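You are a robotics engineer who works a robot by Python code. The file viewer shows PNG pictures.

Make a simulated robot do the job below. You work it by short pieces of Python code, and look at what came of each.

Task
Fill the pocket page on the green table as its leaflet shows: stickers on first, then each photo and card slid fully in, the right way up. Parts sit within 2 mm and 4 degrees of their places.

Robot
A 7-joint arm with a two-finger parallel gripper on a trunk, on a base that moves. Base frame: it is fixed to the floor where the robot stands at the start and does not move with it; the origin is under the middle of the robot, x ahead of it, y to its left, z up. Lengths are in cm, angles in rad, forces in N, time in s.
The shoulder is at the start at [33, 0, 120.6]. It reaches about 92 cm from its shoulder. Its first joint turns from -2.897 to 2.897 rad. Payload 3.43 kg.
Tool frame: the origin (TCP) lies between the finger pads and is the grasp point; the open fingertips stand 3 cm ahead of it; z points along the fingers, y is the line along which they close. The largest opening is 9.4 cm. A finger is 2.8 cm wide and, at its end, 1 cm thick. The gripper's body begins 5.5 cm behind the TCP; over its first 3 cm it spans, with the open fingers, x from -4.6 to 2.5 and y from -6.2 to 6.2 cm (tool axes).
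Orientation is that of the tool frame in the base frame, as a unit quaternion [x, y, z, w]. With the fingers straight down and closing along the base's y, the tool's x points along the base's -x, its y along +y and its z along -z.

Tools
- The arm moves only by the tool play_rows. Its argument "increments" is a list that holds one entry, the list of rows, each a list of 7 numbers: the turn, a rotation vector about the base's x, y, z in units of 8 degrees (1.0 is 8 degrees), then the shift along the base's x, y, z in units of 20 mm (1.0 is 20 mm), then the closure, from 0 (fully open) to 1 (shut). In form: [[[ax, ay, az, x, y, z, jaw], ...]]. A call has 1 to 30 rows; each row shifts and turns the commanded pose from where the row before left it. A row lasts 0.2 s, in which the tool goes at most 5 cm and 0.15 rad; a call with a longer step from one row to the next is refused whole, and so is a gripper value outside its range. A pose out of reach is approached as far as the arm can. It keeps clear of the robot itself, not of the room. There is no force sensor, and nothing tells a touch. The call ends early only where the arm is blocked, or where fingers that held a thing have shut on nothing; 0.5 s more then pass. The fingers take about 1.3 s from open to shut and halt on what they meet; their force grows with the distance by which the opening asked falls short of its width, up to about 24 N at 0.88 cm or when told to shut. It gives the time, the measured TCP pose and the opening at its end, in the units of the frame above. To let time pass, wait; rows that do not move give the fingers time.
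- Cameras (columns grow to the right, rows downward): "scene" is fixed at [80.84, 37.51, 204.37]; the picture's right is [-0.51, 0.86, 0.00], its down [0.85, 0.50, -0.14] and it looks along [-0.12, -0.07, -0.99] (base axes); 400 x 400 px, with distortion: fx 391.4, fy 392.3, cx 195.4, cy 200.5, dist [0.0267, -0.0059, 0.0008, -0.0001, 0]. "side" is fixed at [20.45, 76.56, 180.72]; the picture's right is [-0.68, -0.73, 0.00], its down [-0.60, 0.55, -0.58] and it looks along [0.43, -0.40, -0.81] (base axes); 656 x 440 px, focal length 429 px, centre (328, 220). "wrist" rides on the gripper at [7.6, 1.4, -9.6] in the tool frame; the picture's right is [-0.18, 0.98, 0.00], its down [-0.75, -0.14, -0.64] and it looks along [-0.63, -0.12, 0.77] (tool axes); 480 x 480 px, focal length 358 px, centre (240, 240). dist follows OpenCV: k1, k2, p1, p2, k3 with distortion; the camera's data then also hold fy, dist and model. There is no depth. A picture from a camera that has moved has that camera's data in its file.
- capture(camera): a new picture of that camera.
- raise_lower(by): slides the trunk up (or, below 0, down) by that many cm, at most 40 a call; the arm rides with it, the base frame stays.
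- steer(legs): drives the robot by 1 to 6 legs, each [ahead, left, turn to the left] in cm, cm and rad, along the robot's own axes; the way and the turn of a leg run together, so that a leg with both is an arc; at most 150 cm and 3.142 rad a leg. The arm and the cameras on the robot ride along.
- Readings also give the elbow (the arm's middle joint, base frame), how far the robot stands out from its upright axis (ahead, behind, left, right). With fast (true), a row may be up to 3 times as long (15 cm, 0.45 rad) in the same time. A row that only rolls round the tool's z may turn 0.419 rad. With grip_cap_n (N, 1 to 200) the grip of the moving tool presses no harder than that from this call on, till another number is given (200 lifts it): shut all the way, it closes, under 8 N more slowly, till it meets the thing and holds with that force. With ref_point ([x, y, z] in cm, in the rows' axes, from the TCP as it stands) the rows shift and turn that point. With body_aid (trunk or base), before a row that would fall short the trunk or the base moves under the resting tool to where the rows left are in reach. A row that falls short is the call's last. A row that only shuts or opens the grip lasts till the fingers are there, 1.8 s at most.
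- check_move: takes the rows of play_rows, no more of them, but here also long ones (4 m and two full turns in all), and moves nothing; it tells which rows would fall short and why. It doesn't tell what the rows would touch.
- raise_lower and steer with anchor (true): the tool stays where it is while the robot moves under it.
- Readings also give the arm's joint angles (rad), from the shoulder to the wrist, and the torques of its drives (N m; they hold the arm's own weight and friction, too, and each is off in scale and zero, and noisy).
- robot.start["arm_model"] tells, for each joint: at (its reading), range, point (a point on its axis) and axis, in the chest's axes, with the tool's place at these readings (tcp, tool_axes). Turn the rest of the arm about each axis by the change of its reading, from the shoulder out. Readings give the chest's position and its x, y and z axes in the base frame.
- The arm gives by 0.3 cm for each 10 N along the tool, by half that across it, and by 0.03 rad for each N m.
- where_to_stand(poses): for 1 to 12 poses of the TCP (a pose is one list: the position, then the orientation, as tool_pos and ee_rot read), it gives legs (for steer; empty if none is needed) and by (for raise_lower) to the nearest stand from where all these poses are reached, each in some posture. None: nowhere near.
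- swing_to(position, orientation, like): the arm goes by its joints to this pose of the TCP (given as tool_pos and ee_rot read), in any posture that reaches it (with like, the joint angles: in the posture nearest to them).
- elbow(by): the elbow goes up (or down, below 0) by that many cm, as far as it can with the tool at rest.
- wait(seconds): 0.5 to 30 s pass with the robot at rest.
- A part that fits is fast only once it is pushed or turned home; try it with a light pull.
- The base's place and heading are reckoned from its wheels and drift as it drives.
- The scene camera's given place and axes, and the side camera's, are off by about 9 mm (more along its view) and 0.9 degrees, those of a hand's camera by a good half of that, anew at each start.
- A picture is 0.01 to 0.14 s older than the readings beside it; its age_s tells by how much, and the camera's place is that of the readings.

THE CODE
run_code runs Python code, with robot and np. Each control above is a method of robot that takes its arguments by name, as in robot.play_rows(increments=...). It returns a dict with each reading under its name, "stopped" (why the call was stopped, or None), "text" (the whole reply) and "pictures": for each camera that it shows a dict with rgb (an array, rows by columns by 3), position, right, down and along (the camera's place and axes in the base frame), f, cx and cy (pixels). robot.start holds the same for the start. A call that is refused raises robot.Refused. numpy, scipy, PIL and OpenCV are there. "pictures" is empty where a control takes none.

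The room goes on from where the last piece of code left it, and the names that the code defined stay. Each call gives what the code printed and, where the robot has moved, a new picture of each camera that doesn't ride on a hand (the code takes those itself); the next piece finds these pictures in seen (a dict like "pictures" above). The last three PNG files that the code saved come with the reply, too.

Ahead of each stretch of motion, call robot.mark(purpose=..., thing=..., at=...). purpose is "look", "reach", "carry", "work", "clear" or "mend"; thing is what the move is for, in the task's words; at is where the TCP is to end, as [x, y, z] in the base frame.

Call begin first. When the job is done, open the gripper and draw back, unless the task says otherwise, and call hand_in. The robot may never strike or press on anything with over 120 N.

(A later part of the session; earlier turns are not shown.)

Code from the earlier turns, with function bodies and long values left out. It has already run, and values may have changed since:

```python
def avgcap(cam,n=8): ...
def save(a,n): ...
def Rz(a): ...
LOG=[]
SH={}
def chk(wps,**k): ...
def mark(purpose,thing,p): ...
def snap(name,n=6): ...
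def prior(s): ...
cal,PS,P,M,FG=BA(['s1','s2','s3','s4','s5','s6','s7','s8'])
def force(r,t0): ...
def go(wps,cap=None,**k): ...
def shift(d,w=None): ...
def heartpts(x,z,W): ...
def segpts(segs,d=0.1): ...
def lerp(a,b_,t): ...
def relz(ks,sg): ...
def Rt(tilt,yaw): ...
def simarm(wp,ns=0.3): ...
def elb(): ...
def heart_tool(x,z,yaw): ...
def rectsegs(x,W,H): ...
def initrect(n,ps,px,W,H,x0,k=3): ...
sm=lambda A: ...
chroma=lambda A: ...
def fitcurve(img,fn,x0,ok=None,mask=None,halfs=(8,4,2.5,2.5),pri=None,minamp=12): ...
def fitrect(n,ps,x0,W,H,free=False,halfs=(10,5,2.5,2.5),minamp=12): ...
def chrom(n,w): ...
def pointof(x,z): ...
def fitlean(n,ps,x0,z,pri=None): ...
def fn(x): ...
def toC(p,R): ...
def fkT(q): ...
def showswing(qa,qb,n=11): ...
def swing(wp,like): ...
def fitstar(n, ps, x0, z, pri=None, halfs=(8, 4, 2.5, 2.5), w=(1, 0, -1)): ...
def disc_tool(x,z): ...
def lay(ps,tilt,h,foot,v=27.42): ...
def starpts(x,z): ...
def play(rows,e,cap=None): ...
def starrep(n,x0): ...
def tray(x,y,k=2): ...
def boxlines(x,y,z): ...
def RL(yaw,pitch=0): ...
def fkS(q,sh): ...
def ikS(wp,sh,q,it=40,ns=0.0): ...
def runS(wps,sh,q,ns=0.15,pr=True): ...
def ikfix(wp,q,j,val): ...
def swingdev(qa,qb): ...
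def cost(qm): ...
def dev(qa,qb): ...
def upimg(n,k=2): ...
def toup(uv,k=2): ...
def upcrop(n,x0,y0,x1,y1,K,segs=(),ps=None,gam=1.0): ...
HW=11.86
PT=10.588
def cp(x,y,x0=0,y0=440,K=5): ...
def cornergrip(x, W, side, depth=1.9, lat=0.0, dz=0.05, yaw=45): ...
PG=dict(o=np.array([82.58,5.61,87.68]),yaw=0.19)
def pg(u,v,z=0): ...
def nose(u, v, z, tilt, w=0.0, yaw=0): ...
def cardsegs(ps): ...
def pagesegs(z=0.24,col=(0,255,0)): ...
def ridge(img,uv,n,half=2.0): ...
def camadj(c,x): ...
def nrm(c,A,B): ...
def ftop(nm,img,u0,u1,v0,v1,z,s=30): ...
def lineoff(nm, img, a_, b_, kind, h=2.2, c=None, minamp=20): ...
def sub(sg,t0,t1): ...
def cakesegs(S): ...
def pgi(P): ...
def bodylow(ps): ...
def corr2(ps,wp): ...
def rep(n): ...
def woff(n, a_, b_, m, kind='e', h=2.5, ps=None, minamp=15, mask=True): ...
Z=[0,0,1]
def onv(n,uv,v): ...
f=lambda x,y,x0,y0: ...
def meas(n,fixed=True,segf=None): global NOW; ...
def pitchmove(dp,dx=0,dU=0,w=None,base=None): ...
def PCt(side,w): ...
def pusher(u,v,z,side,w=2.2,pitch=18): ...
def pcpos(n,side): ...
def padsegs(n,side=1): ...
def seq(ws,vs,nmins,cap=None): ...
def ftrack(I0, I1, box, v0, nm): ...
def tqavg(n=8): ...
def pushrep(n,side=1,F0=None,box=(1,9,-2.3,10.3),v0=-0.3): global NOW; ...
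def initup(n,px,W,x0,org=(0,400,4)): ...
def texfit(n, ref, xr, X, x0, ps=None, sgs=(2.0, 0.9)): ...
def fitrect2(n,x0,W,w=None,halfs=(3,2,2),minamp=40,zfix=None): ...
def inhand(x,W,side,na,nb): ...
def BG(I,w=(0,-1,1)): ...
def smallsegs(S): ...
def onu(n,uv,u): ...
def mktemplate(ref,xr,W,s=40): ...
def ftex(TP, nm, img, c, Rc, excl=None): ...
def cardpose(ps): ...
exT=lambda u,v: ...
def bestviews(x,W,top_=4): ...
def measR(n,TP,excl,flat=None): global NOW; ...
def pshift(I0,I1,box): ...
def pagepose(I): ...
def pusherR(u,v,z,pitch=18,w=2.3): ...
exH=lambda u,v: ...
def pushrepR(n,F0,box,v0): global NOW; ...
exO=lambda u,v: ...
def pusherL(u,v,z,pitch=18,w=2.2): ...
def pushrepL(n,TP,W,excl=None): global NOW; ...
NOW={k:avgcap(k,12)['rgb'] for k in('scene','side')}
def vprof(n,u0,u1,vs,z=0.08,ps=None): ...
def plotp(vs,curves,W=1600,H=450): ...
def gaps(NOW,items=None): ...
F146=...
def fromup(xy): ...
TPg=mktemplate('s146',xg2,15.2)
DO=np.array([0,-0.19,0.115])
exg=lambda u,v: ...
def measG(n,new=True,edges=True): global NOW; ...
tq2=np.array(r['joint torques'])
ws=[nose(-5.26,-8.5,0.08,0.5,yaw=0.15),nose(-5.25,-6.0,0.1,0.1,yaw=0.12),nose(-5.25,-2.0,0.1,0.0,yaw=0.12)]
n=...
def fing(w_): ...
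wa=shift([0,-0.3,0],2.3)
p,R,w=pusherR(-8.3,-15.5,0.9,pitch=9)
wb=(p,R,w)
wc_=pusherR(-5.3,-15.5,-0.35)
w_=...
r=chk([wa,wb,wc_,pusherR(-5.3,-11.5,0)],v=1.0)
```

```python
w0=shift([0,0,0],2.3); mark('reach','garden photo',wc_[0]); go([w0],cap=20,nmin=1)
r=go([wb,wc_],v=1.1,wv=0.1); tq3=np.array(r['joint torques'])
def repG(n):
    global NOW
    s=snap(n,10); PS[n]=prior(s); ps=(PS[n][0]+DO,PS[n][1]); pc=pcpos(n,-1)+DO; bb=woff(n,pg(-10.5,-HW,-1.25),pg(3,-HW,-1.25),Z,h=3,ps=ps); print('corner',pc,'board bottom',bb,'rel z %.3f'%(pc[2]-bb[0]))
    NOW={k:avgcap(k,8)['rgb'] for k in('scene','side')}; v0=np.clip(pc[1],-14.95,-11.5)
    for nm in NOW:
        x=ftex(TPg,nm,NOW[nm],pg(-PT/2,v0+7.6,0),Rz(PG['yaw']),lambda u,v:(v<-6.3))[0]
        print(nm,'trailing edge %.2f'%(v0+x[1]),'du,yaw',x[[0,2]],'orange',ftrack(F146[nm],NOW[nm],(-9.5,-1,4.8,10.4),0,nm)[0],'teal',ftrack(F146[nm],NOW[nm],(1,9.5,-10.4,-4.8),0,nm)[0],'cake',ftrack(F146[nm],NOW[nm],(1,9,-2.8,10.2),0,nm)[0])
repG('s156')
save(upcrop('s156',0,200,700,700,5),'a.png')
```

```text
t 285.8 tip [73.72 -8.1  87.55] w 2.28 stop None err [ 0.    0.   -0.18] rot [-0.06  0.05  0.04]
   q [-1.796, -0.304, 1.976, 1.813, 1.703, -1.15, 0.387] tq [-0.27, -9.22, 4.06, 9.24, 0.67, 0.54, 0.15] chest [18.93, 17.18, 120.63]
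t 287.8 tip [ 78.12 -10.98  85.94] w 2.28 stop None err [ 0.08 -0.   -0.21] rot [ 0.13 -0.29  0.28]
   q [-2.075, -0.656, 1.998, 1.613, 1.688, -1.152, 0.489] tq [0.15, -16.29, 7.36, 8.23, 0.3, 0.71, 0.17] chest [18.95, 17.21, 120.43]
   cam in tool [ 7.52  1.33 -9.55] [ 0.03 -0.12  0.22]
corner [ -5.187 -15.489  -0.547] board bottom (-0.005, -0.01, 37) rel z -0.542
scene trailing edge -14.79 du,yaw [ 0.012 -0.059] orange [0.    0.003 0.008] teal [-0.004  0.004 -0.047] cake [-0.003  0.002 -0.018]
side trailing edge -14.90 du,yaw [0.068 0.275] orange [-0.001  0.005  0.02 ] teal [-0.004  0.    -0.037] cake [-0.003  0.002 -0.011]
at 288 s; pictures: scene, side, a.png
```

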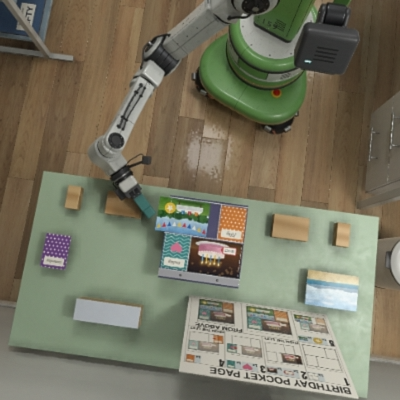

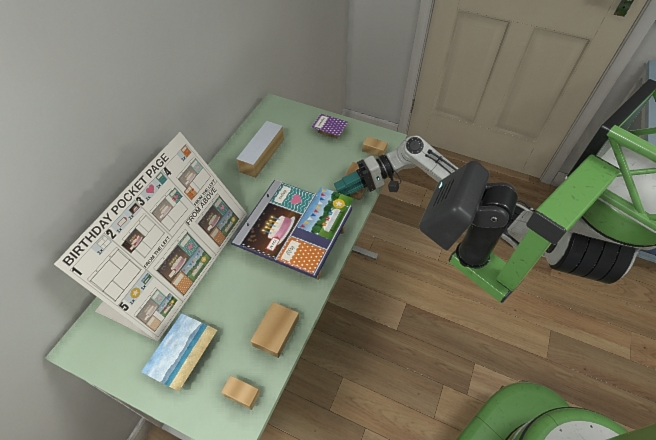

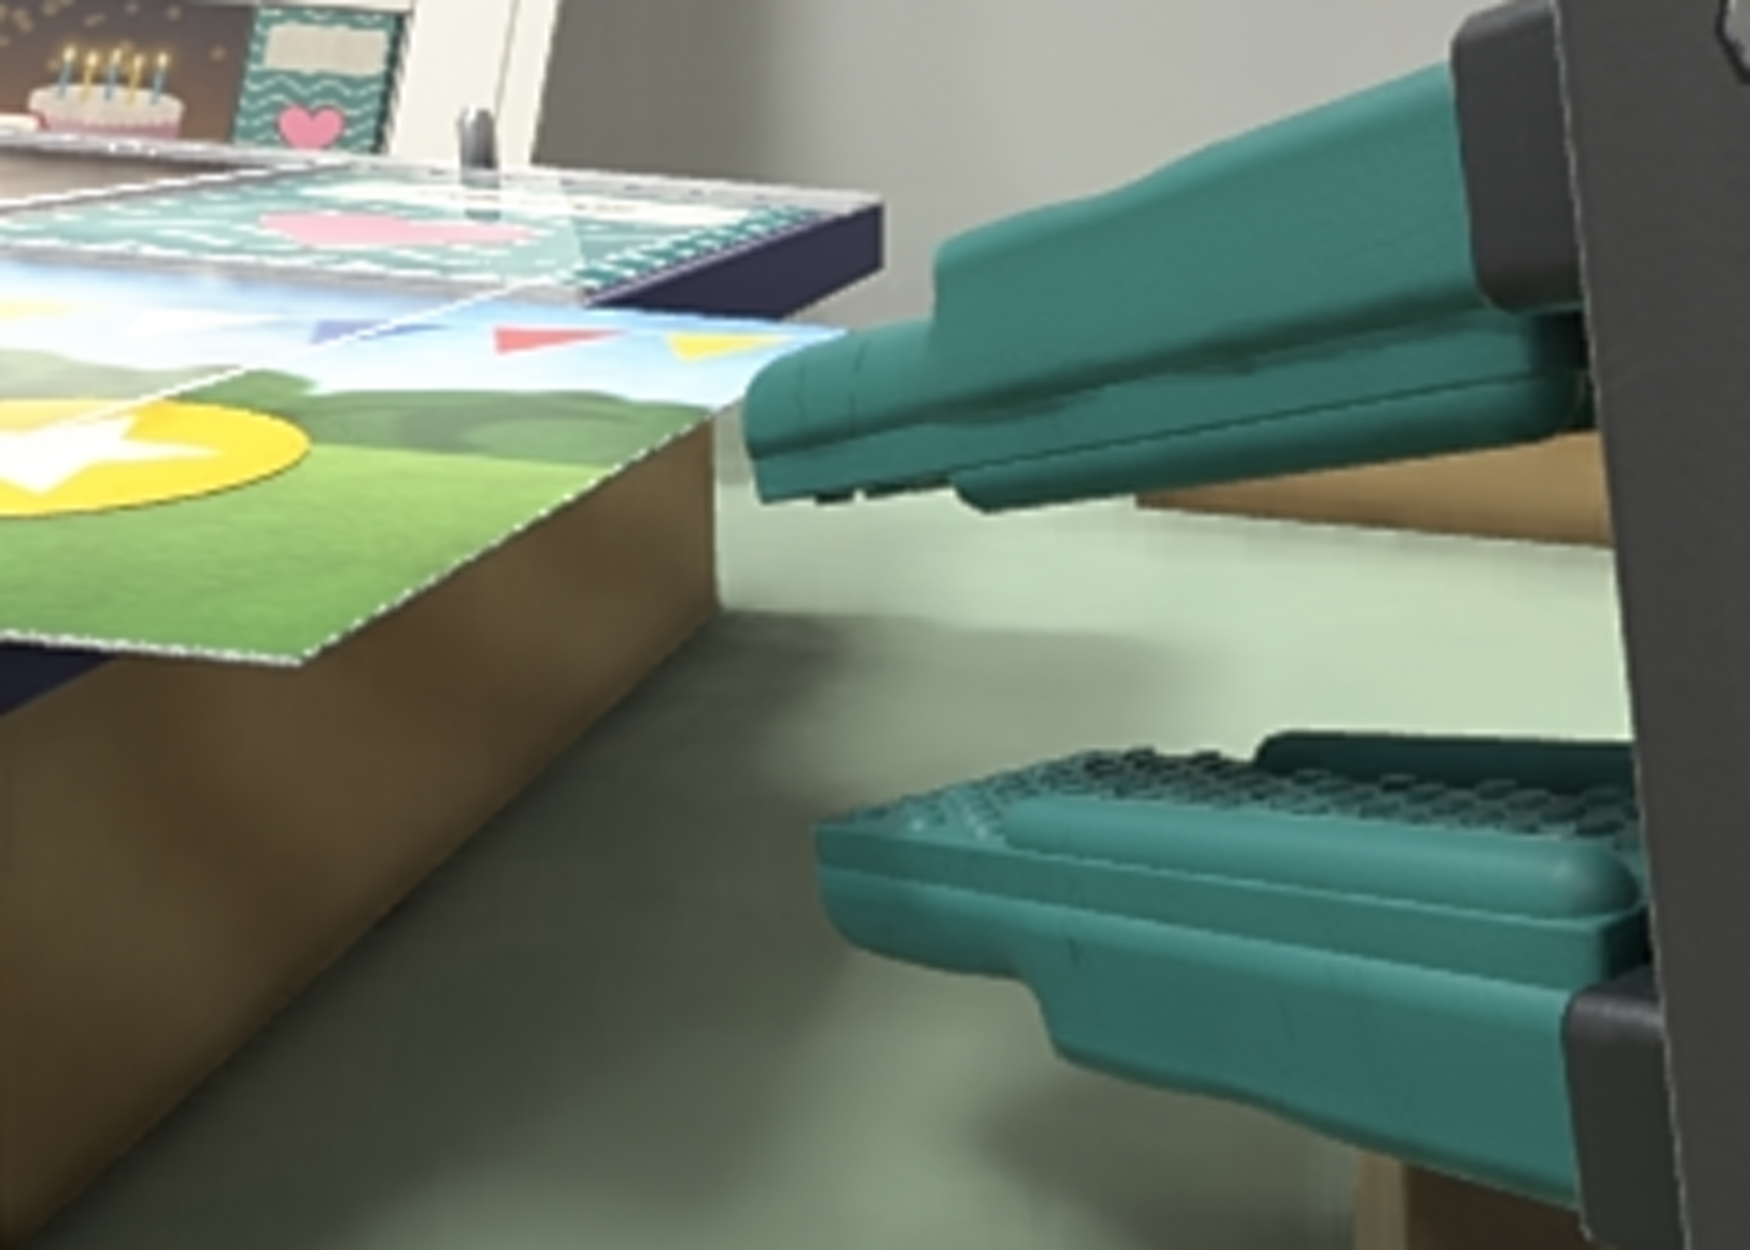

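```python
ws=[pusherR(-5.35,-14.9,-0.1),pusherR(-5.35,-12.2,-0.02)]; mark('work','garden photo',ws[-1][0]); r=go(ws,v=0.5); tq3=np.array(r['joint torques'])
repG('s157')
save(upcrop('s157',0,200,700,700,5),'a.png')
save(np.vstack([np.hstack([upcrop(n,250,350,350,430,12) for n in ns]) for ns in(('s126','s127','s128'),('s129','s131','s157'))]),'b.png')
```

```text
t 289.9 tip [78.09 -7.75 86.23] w 2.28 stop None err [ 0.11 -0.06 -0.23] rot [ 0.08  0.26 -0.13]
   q [-2.047, -0.613, 1.941, 1.719, 1.611, -1.117, 0.576] tq [-0.65, -14.3, 6.84, 7.62, 0.13, 0.72, 0.15] chest [18.95, 17.21, 120.43]
   cam in tool [ 7.55  1.3  -9.72] [-0.05  0.16 -0.1 ]
corner [ -5.256 -12.282  -0.221] board bottom (-0.214, 0.14, 183) rel z -0.007
scene trailing edge -12.03 du,yaw [-0.011  0.46 ] orange [-0.     0.002 -0.006] teal [-0.004  0.004 -0.037] cake [-0.003  0.002 -0.016]
side trailing edge -12.11 du,yaw [0.047 0.624] orange [-0.002  0.008  0.023] teal [-0.004  0.001 -0.032] cake [-0.004  0.004 -0.009]
at 290 s; pictures: scene, side, a.png, b.png
```

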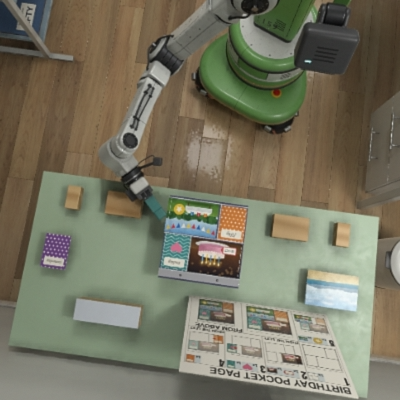

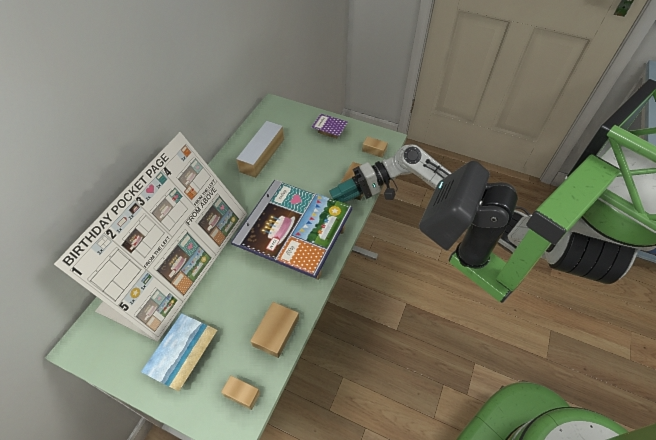

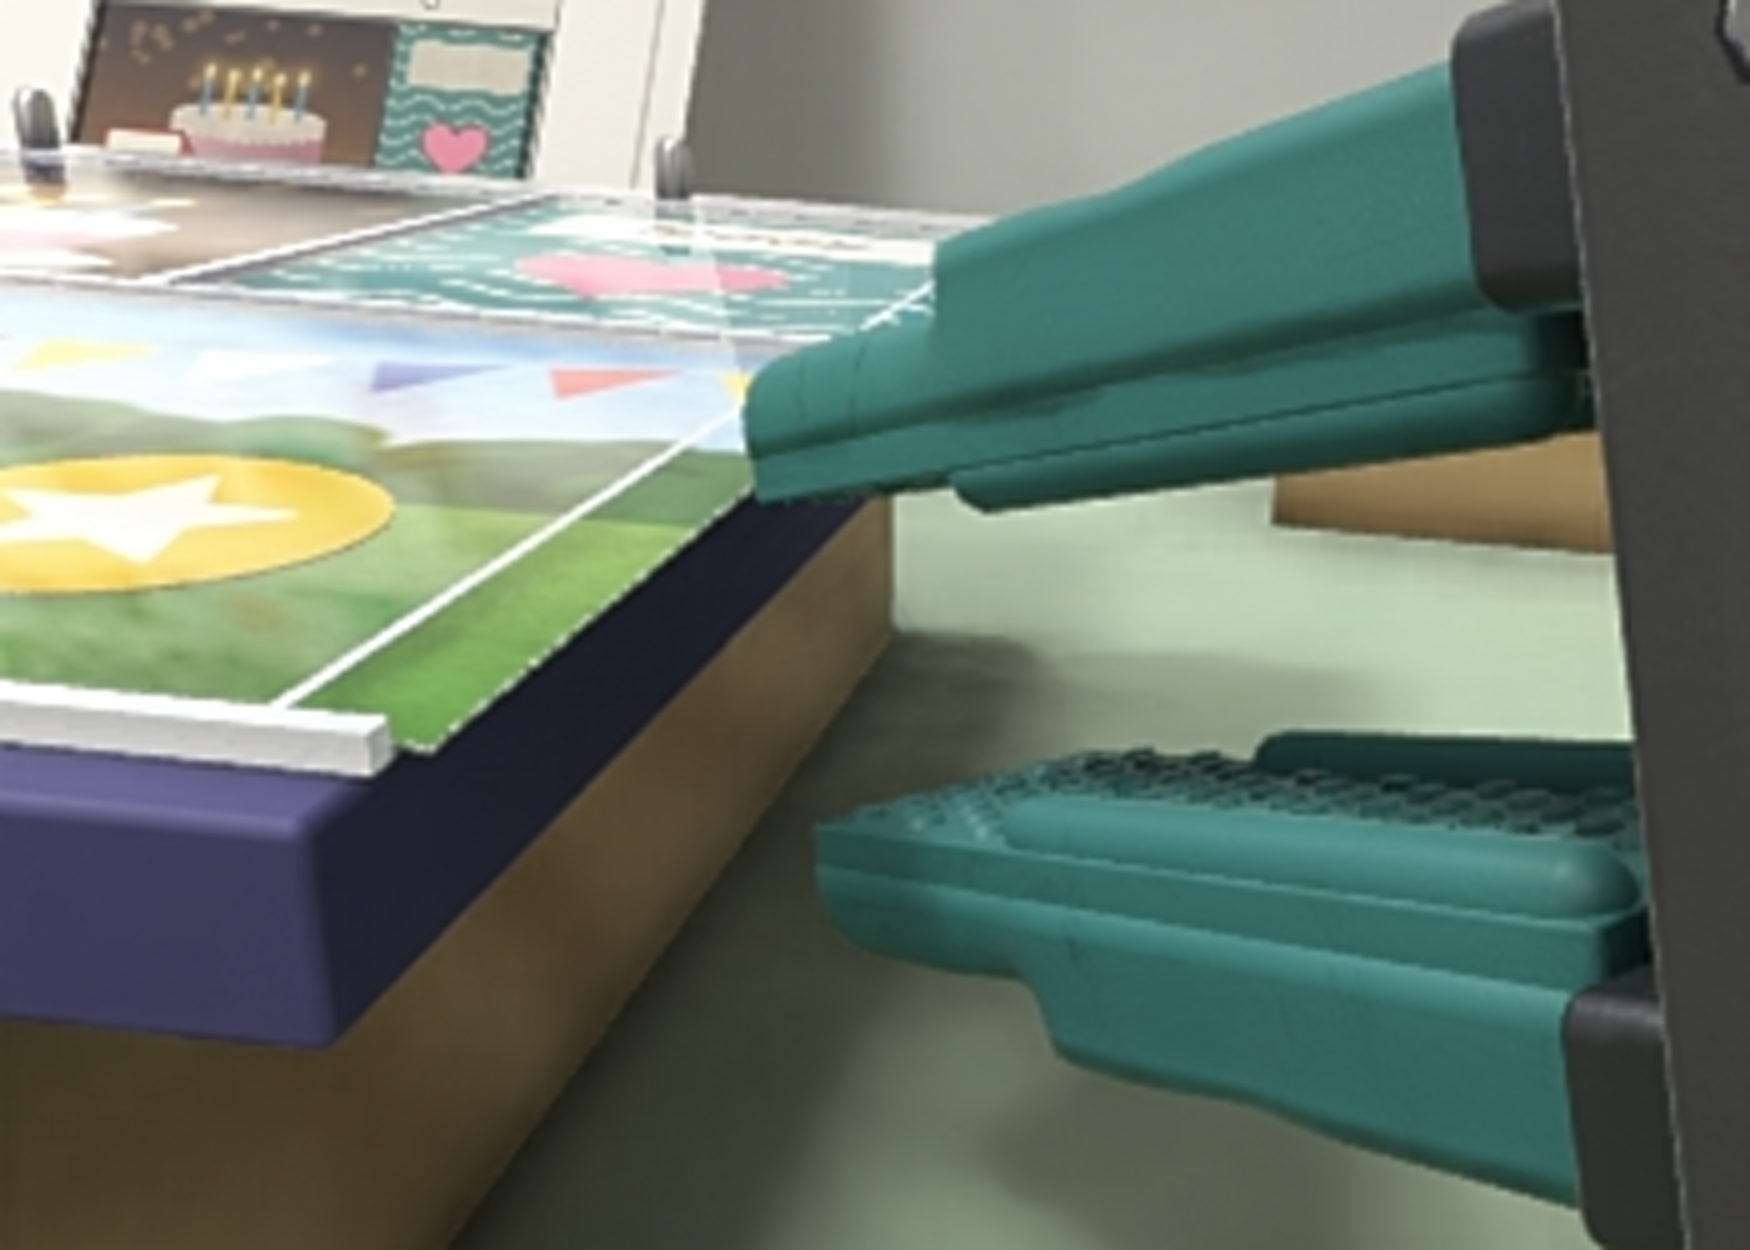

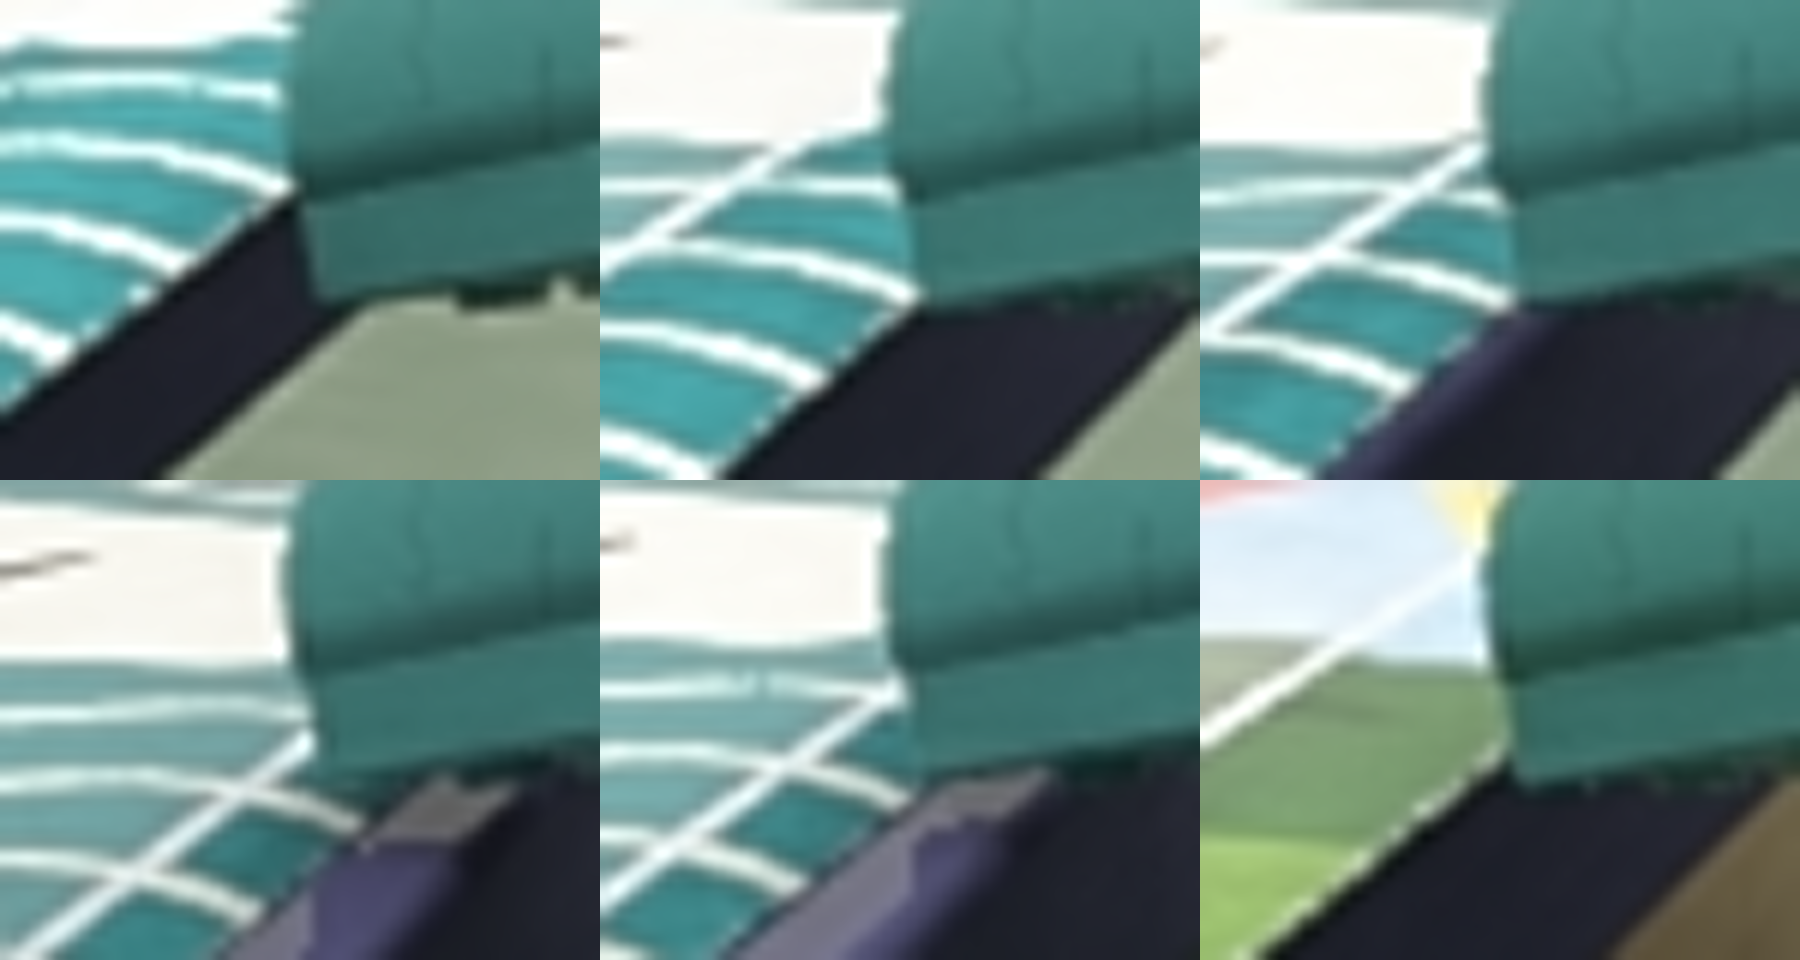

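```python
ws=[pusherR(-5.4,-12.17,0.09),pusherR(-5.42,-11.8,0.09)]; mark('work','garden photo',ws[-1][0]); r=seq(ws,[0.1,0.12],[2,3]); print(force(r,tq3))
repG('s158')
save(upcrop('s158',0,200,700,700,5),'a.png')
save(np.hstack([upcrop(n,250,350,350,430,12) for n in ('s128','s157','s158')]),'b.png')
```

```text
t 291.2 tip [77.97 -7.46 86.3 ] w 2.34 stop None err [ 0.06 -0.16 -0.27] rot [ 0.06  0.08 -0.09]
   q [-2.049, -0.595, 1.955, 1.733, 1.59, -1.129, 0.586] tq [-1.94, -12.18, 4.75, 8.77, 0.51, 0.11, 0.14] chest [18.95, 17.18, 120.41]
(array([ 0.7, -3.6,  1.1]), array([ 1.7,  1.9, -1. ,  2.8, -1.4,  0.4, -0.2]))
   cam in tool [ 7.58  1.42 -9.75] [0.03 0.01 0.2 ]
corner [ -5.359 -12.002  -0.065] board bottom (-0.119, 0.33, 188) rel z 0.054
scene trailing edge -11.83 du,yaw [-0.005  0.406] orange [ 0.012  0.056 -0.153] teal [-0.015  0.033 -0.126] cake [ 0.008  0.039 -0.111]
side trailing edge -11.92 du,yaw [0.048 0.439] orange [ 0.011  0.056 -0.041] teal [-0.013  0.031 -0.114] cake [ 0.007  0.041 -0.106]
at 291 s; pictures: scene, side, a.png, b.png
```

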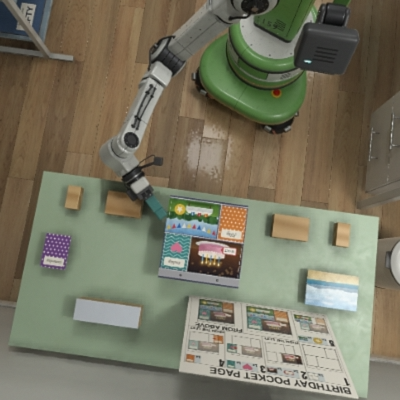

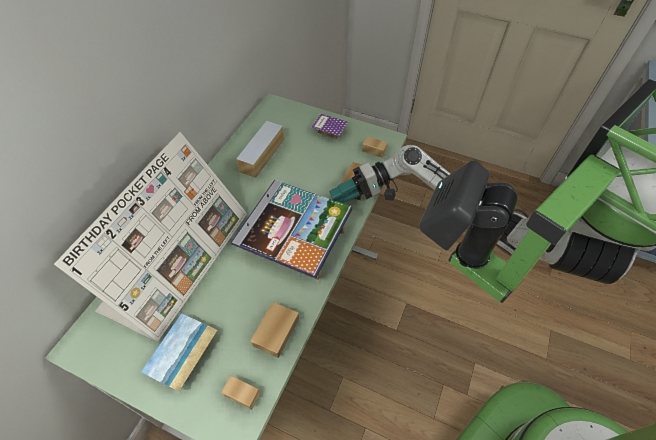

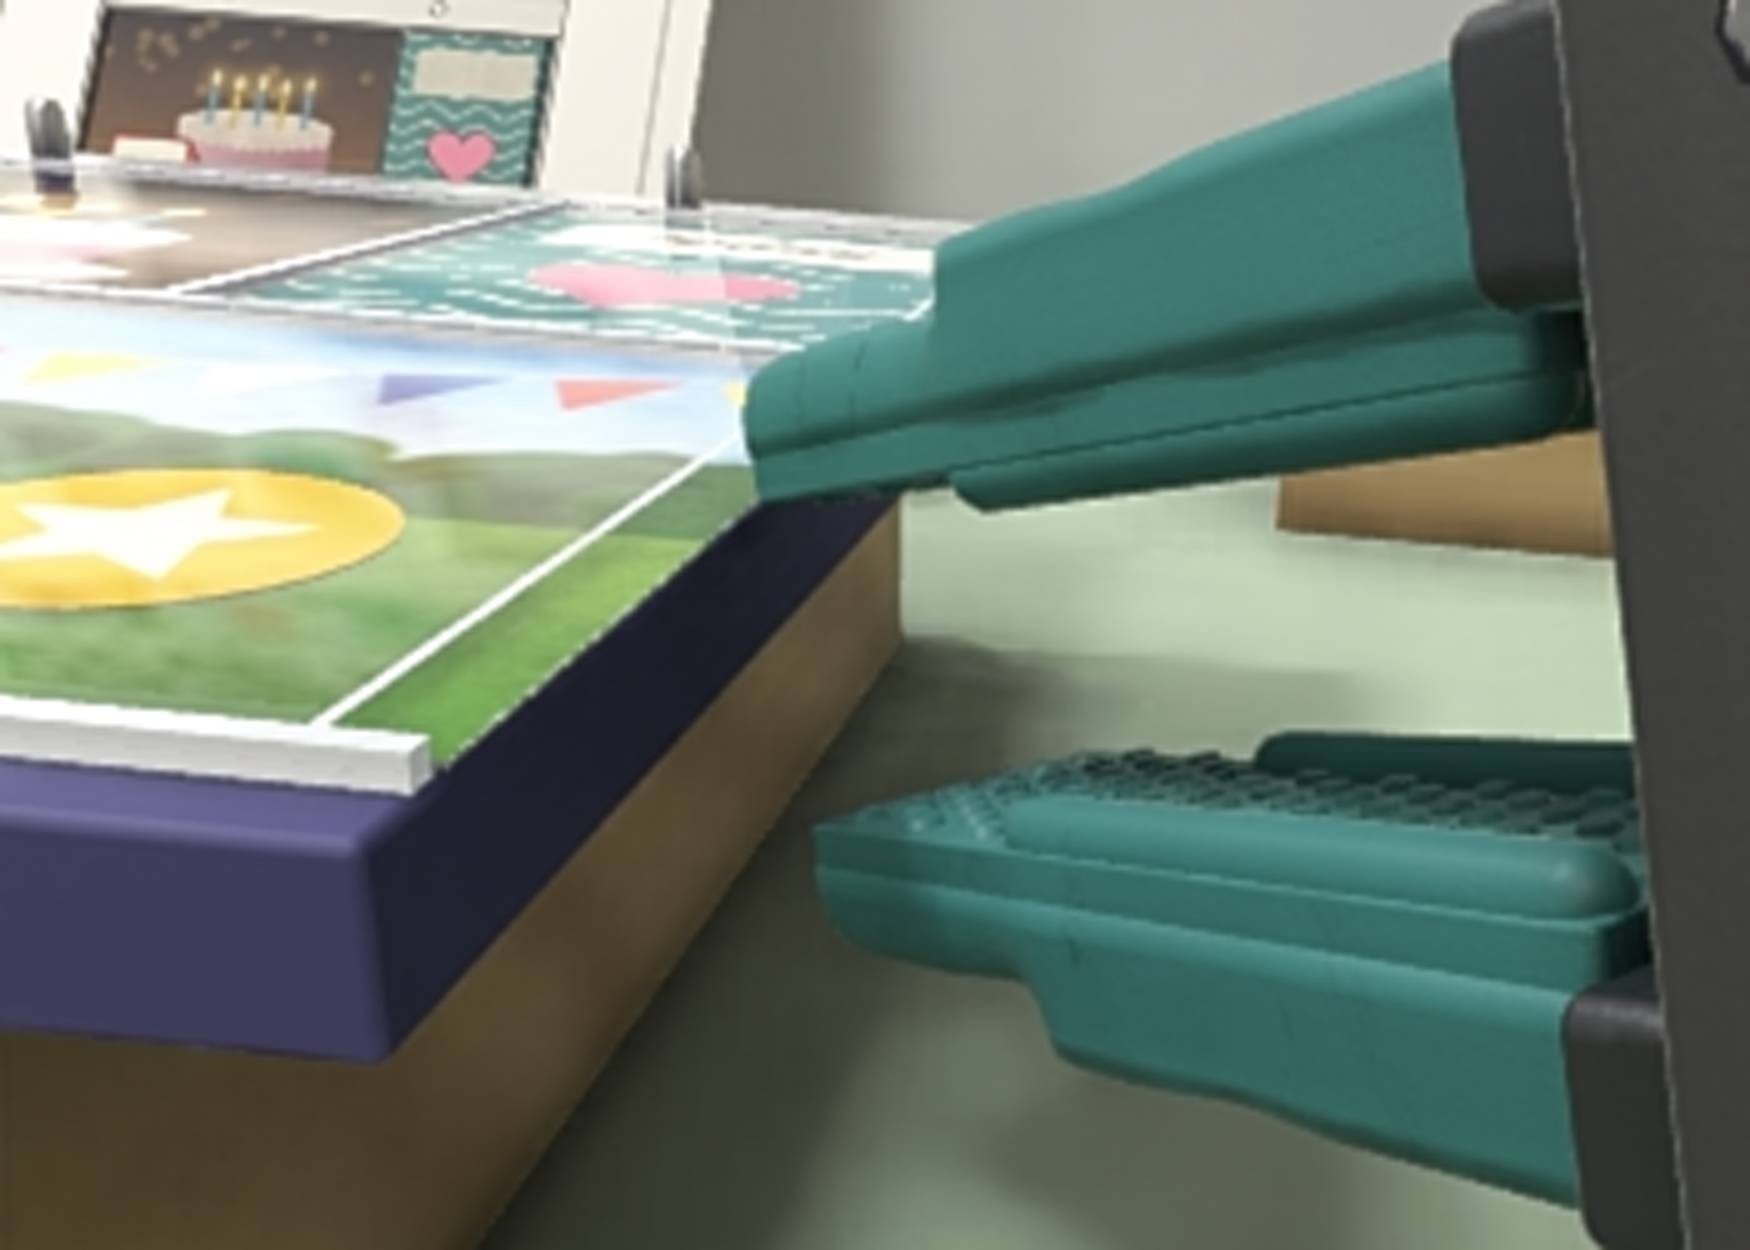

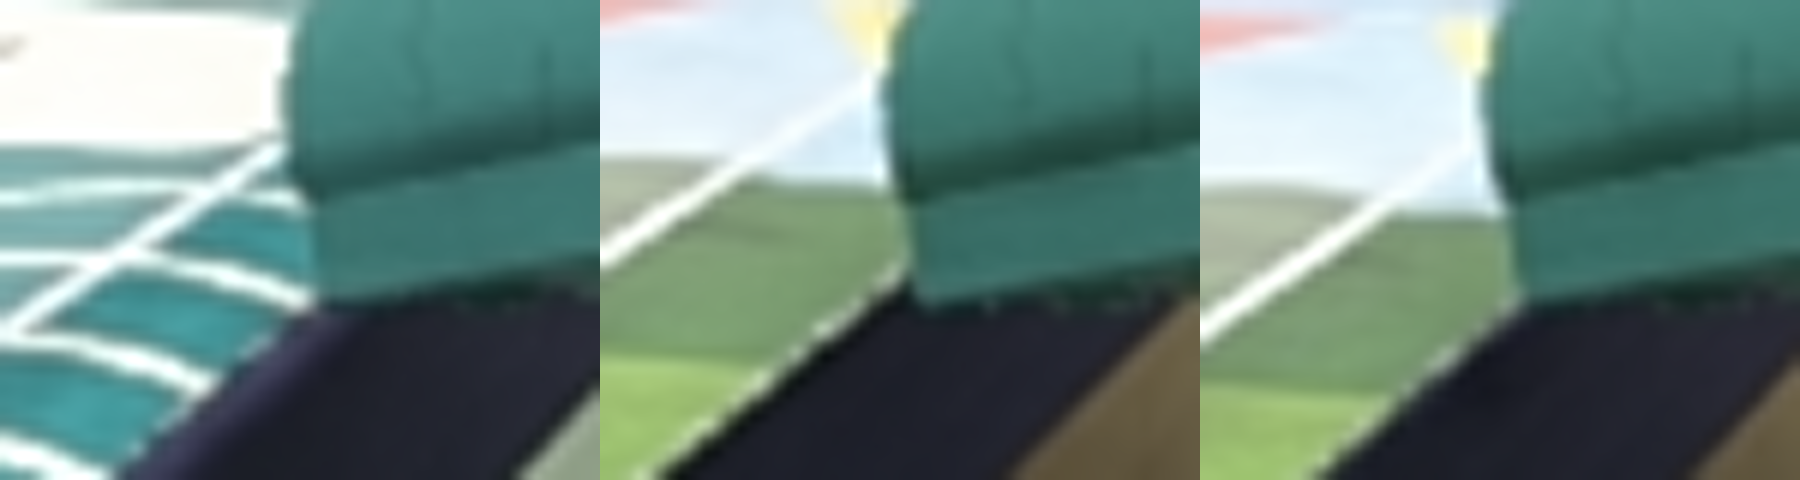

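```python
w_=pusherR(-5.42,-11.66,0.125); mark('work','garden photo',w_[0]); r=go([w_],v=0.08,nmin=3); print(force(r,tq3))
repG('s159')
save(upcrop('s159',0,200,700,700,5),'a.png')
save(np.hstack([upcrop(n,250,350,350,430,12) for n in ('s131','s158','s159')]),'b.png')
```

```text
t 292.0 tip [77.97 -7.02 86.3 ] w 2.30 stop None err [ 0.07  0.13 -0.31] rot [0.04 0.04 0.16]
   q [-2.047, -0.592, 1.951, 1.742, 1.587, -1.129, 0.592] tq [-0.86, -13.53, 6.08, 8.07, 0.09, 0.77, 0.1] chest [18.94, 17.23, 120.41]
(array([-1.2, -0.9,  0.7]), array([ 1.6,  1. , -1.1,  2. , -0.9,  0.5, -1. ]))
   cam in tool [ 7.44  1.53 -9.79] [0.03 0.03 0.18]
corner [ -5.351 -11.63   -0.007] board bottom (-0.167, 0.39, 195) rel z 0.160
scene trailing edge -11.45 du,yaw [-0.03   0.357] orange [ 0.02   0.225 -0.37 ] teal [-0.07   0.092 -0.342] cake [ 0.024  0.148 -0.546]
side trailing edge -11.52 du,yaw [0.035 0.385] orange [ 0.016  0.219 -0.442] teal [-0.064  0.113 -0.335] cake [ 0.019  0.153 -0.523]
at 292 s; pictures: scene, side, a.png, b.png
```

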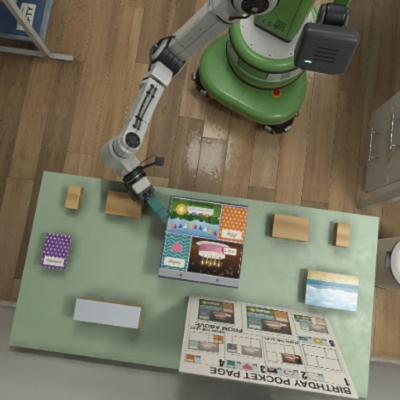

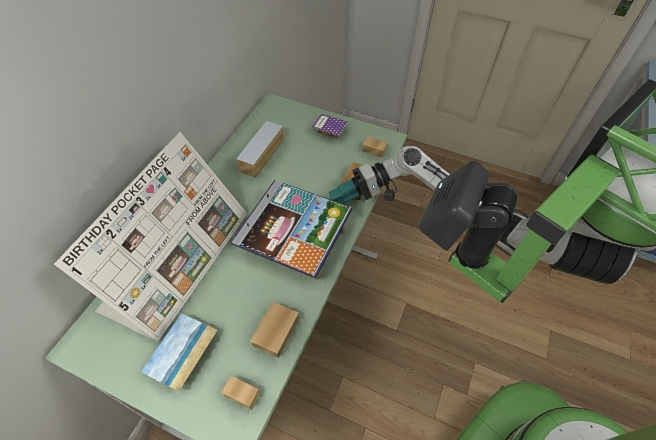

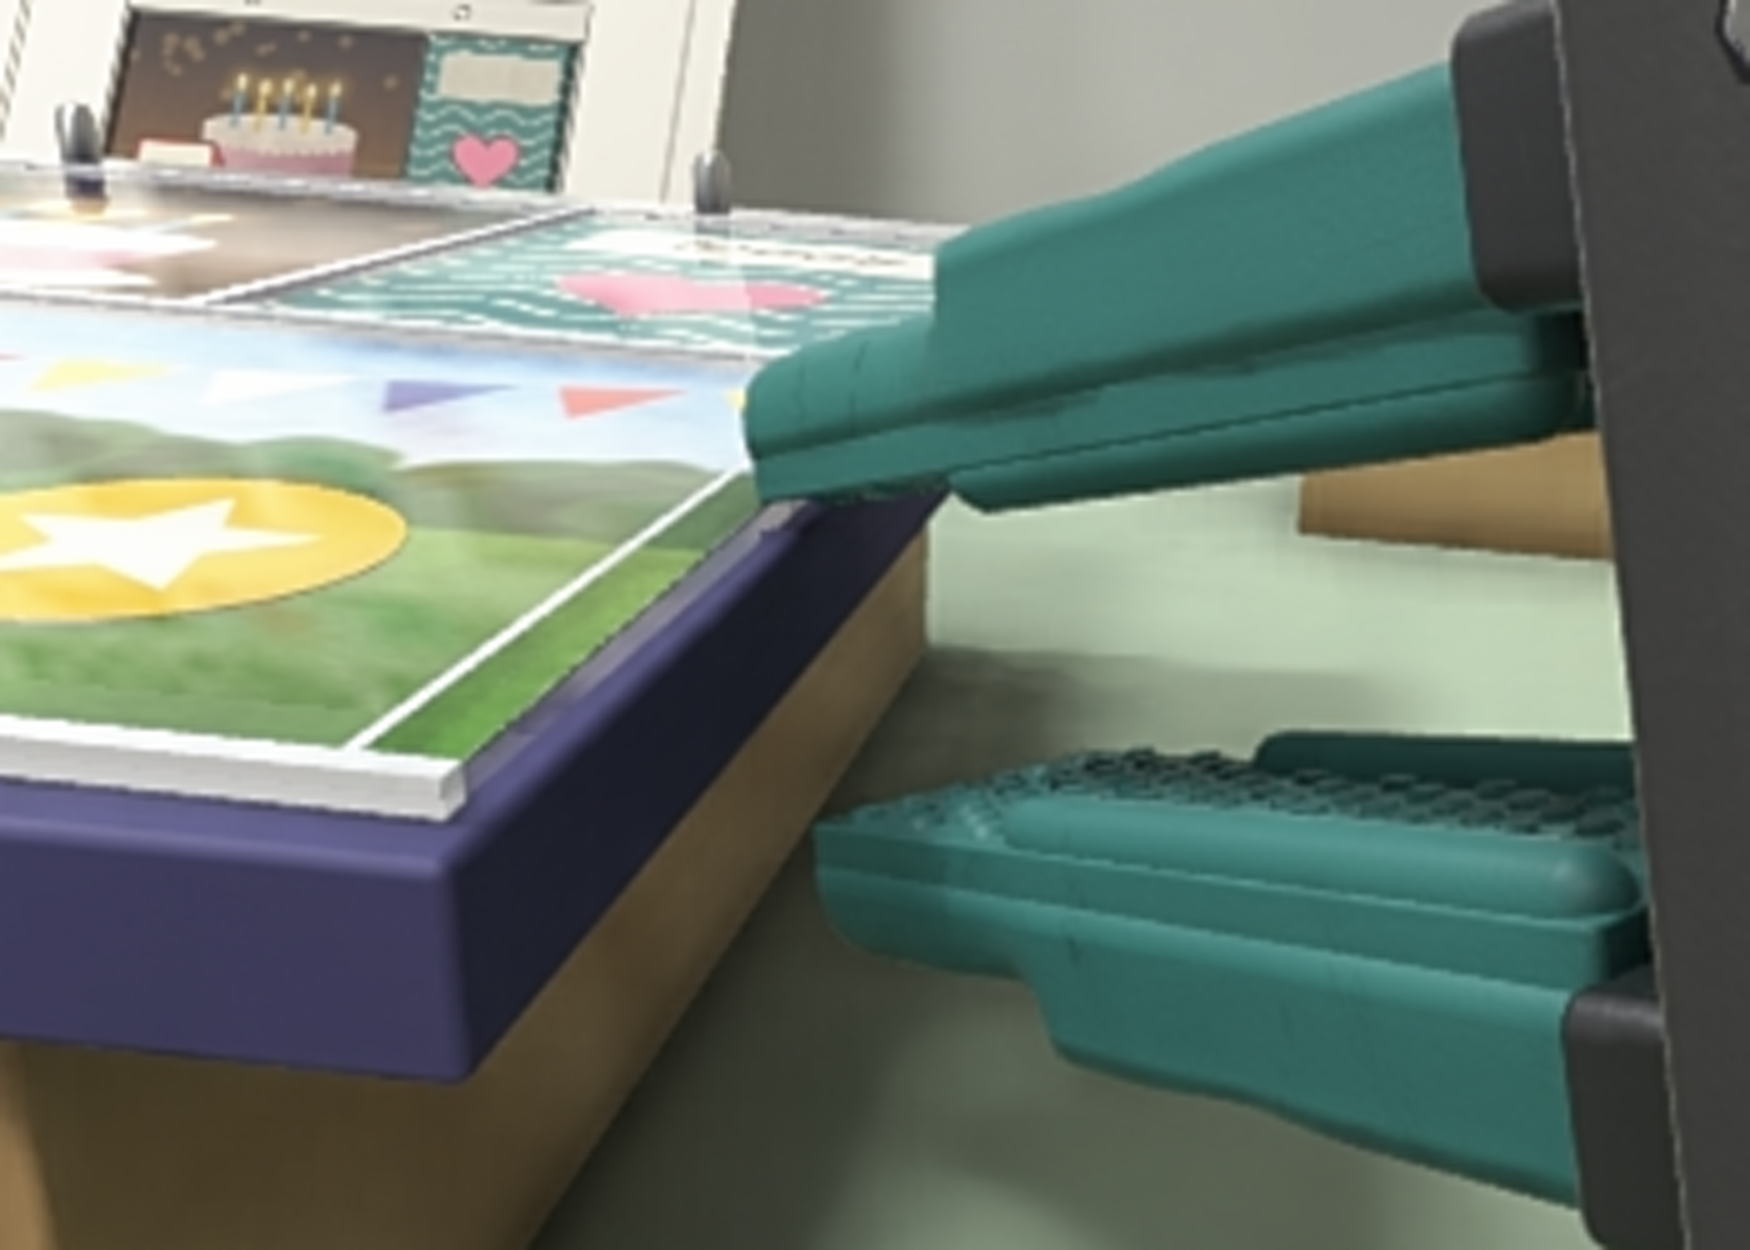

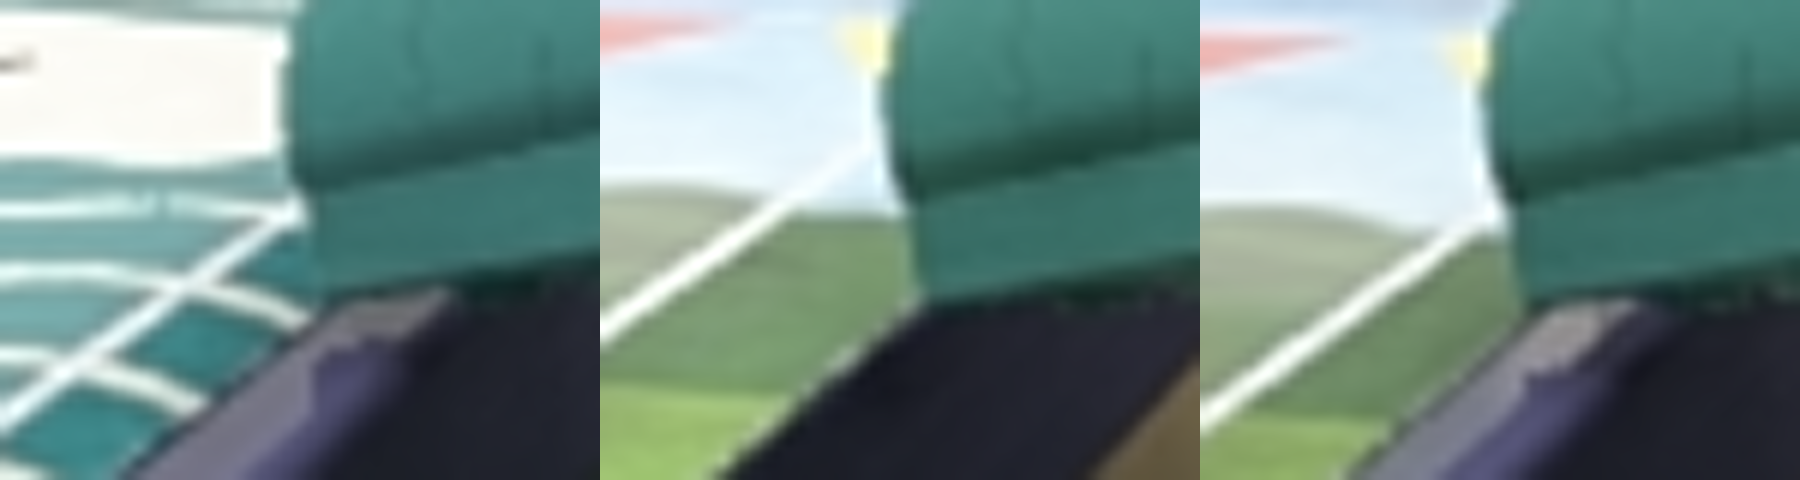

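```python
w_=pusherR(-5.42,-11.5,0.09); mark('work','garden photo',w_[0]); r=go([w_],v=0.08,nmin=3); print(force(r,tq3))
repG('s160')
save(upcrop('s160',0,200,700,700,5),'a.png')
save(np.hstack([upcrop(n,250,350,350,430,12) for n in ('s131','s159','s160')]),'b.png')
```

```text
t 292.7 tip [77.97 -6.96 86.27] w 2.34 stop None err [ 0.07  0.02 -0.3 ] rot [0.04 0.04 0.16]
   q [-2.047, -0.592, 1.95, 1.744, 1.585, -1.127, 0.592] tq [-0.29, -13.37, 6.5, 7.64, 0.08, 0.54, 0.16] chest [18.95, 17.21, 120.41]
(array([ 0.7, -0.2,  0.6]), array([ 1.2,  2.1, -0.2,  0.8, -0.2,  0.4,  0.2]))
   cam in tool [ 7.45  1.53 -9.79] [-0.   -0.    0.19]
corner [ -5.338 -11.584   0.008] board bottom (-0.175, 0.45, 200) rel z 0.183
scene trailing edge -11.38 du,yaw [-0.102 -0.467] orange [ 0.02   0.227 -0.409] teal [-0.071  0.095 -0.35 ] cake [ 0.025  0.15  -0.554]
side trailing edge -11.47 du,yaw [-0.05  -0.315] orange [ 0.019  0.221 -0.456] teal [-0.063  0.111 -0.343] cake [ 0.022  0.152 -0.538]
at 293 s; pictures: scene, side, a.png, b.png
```

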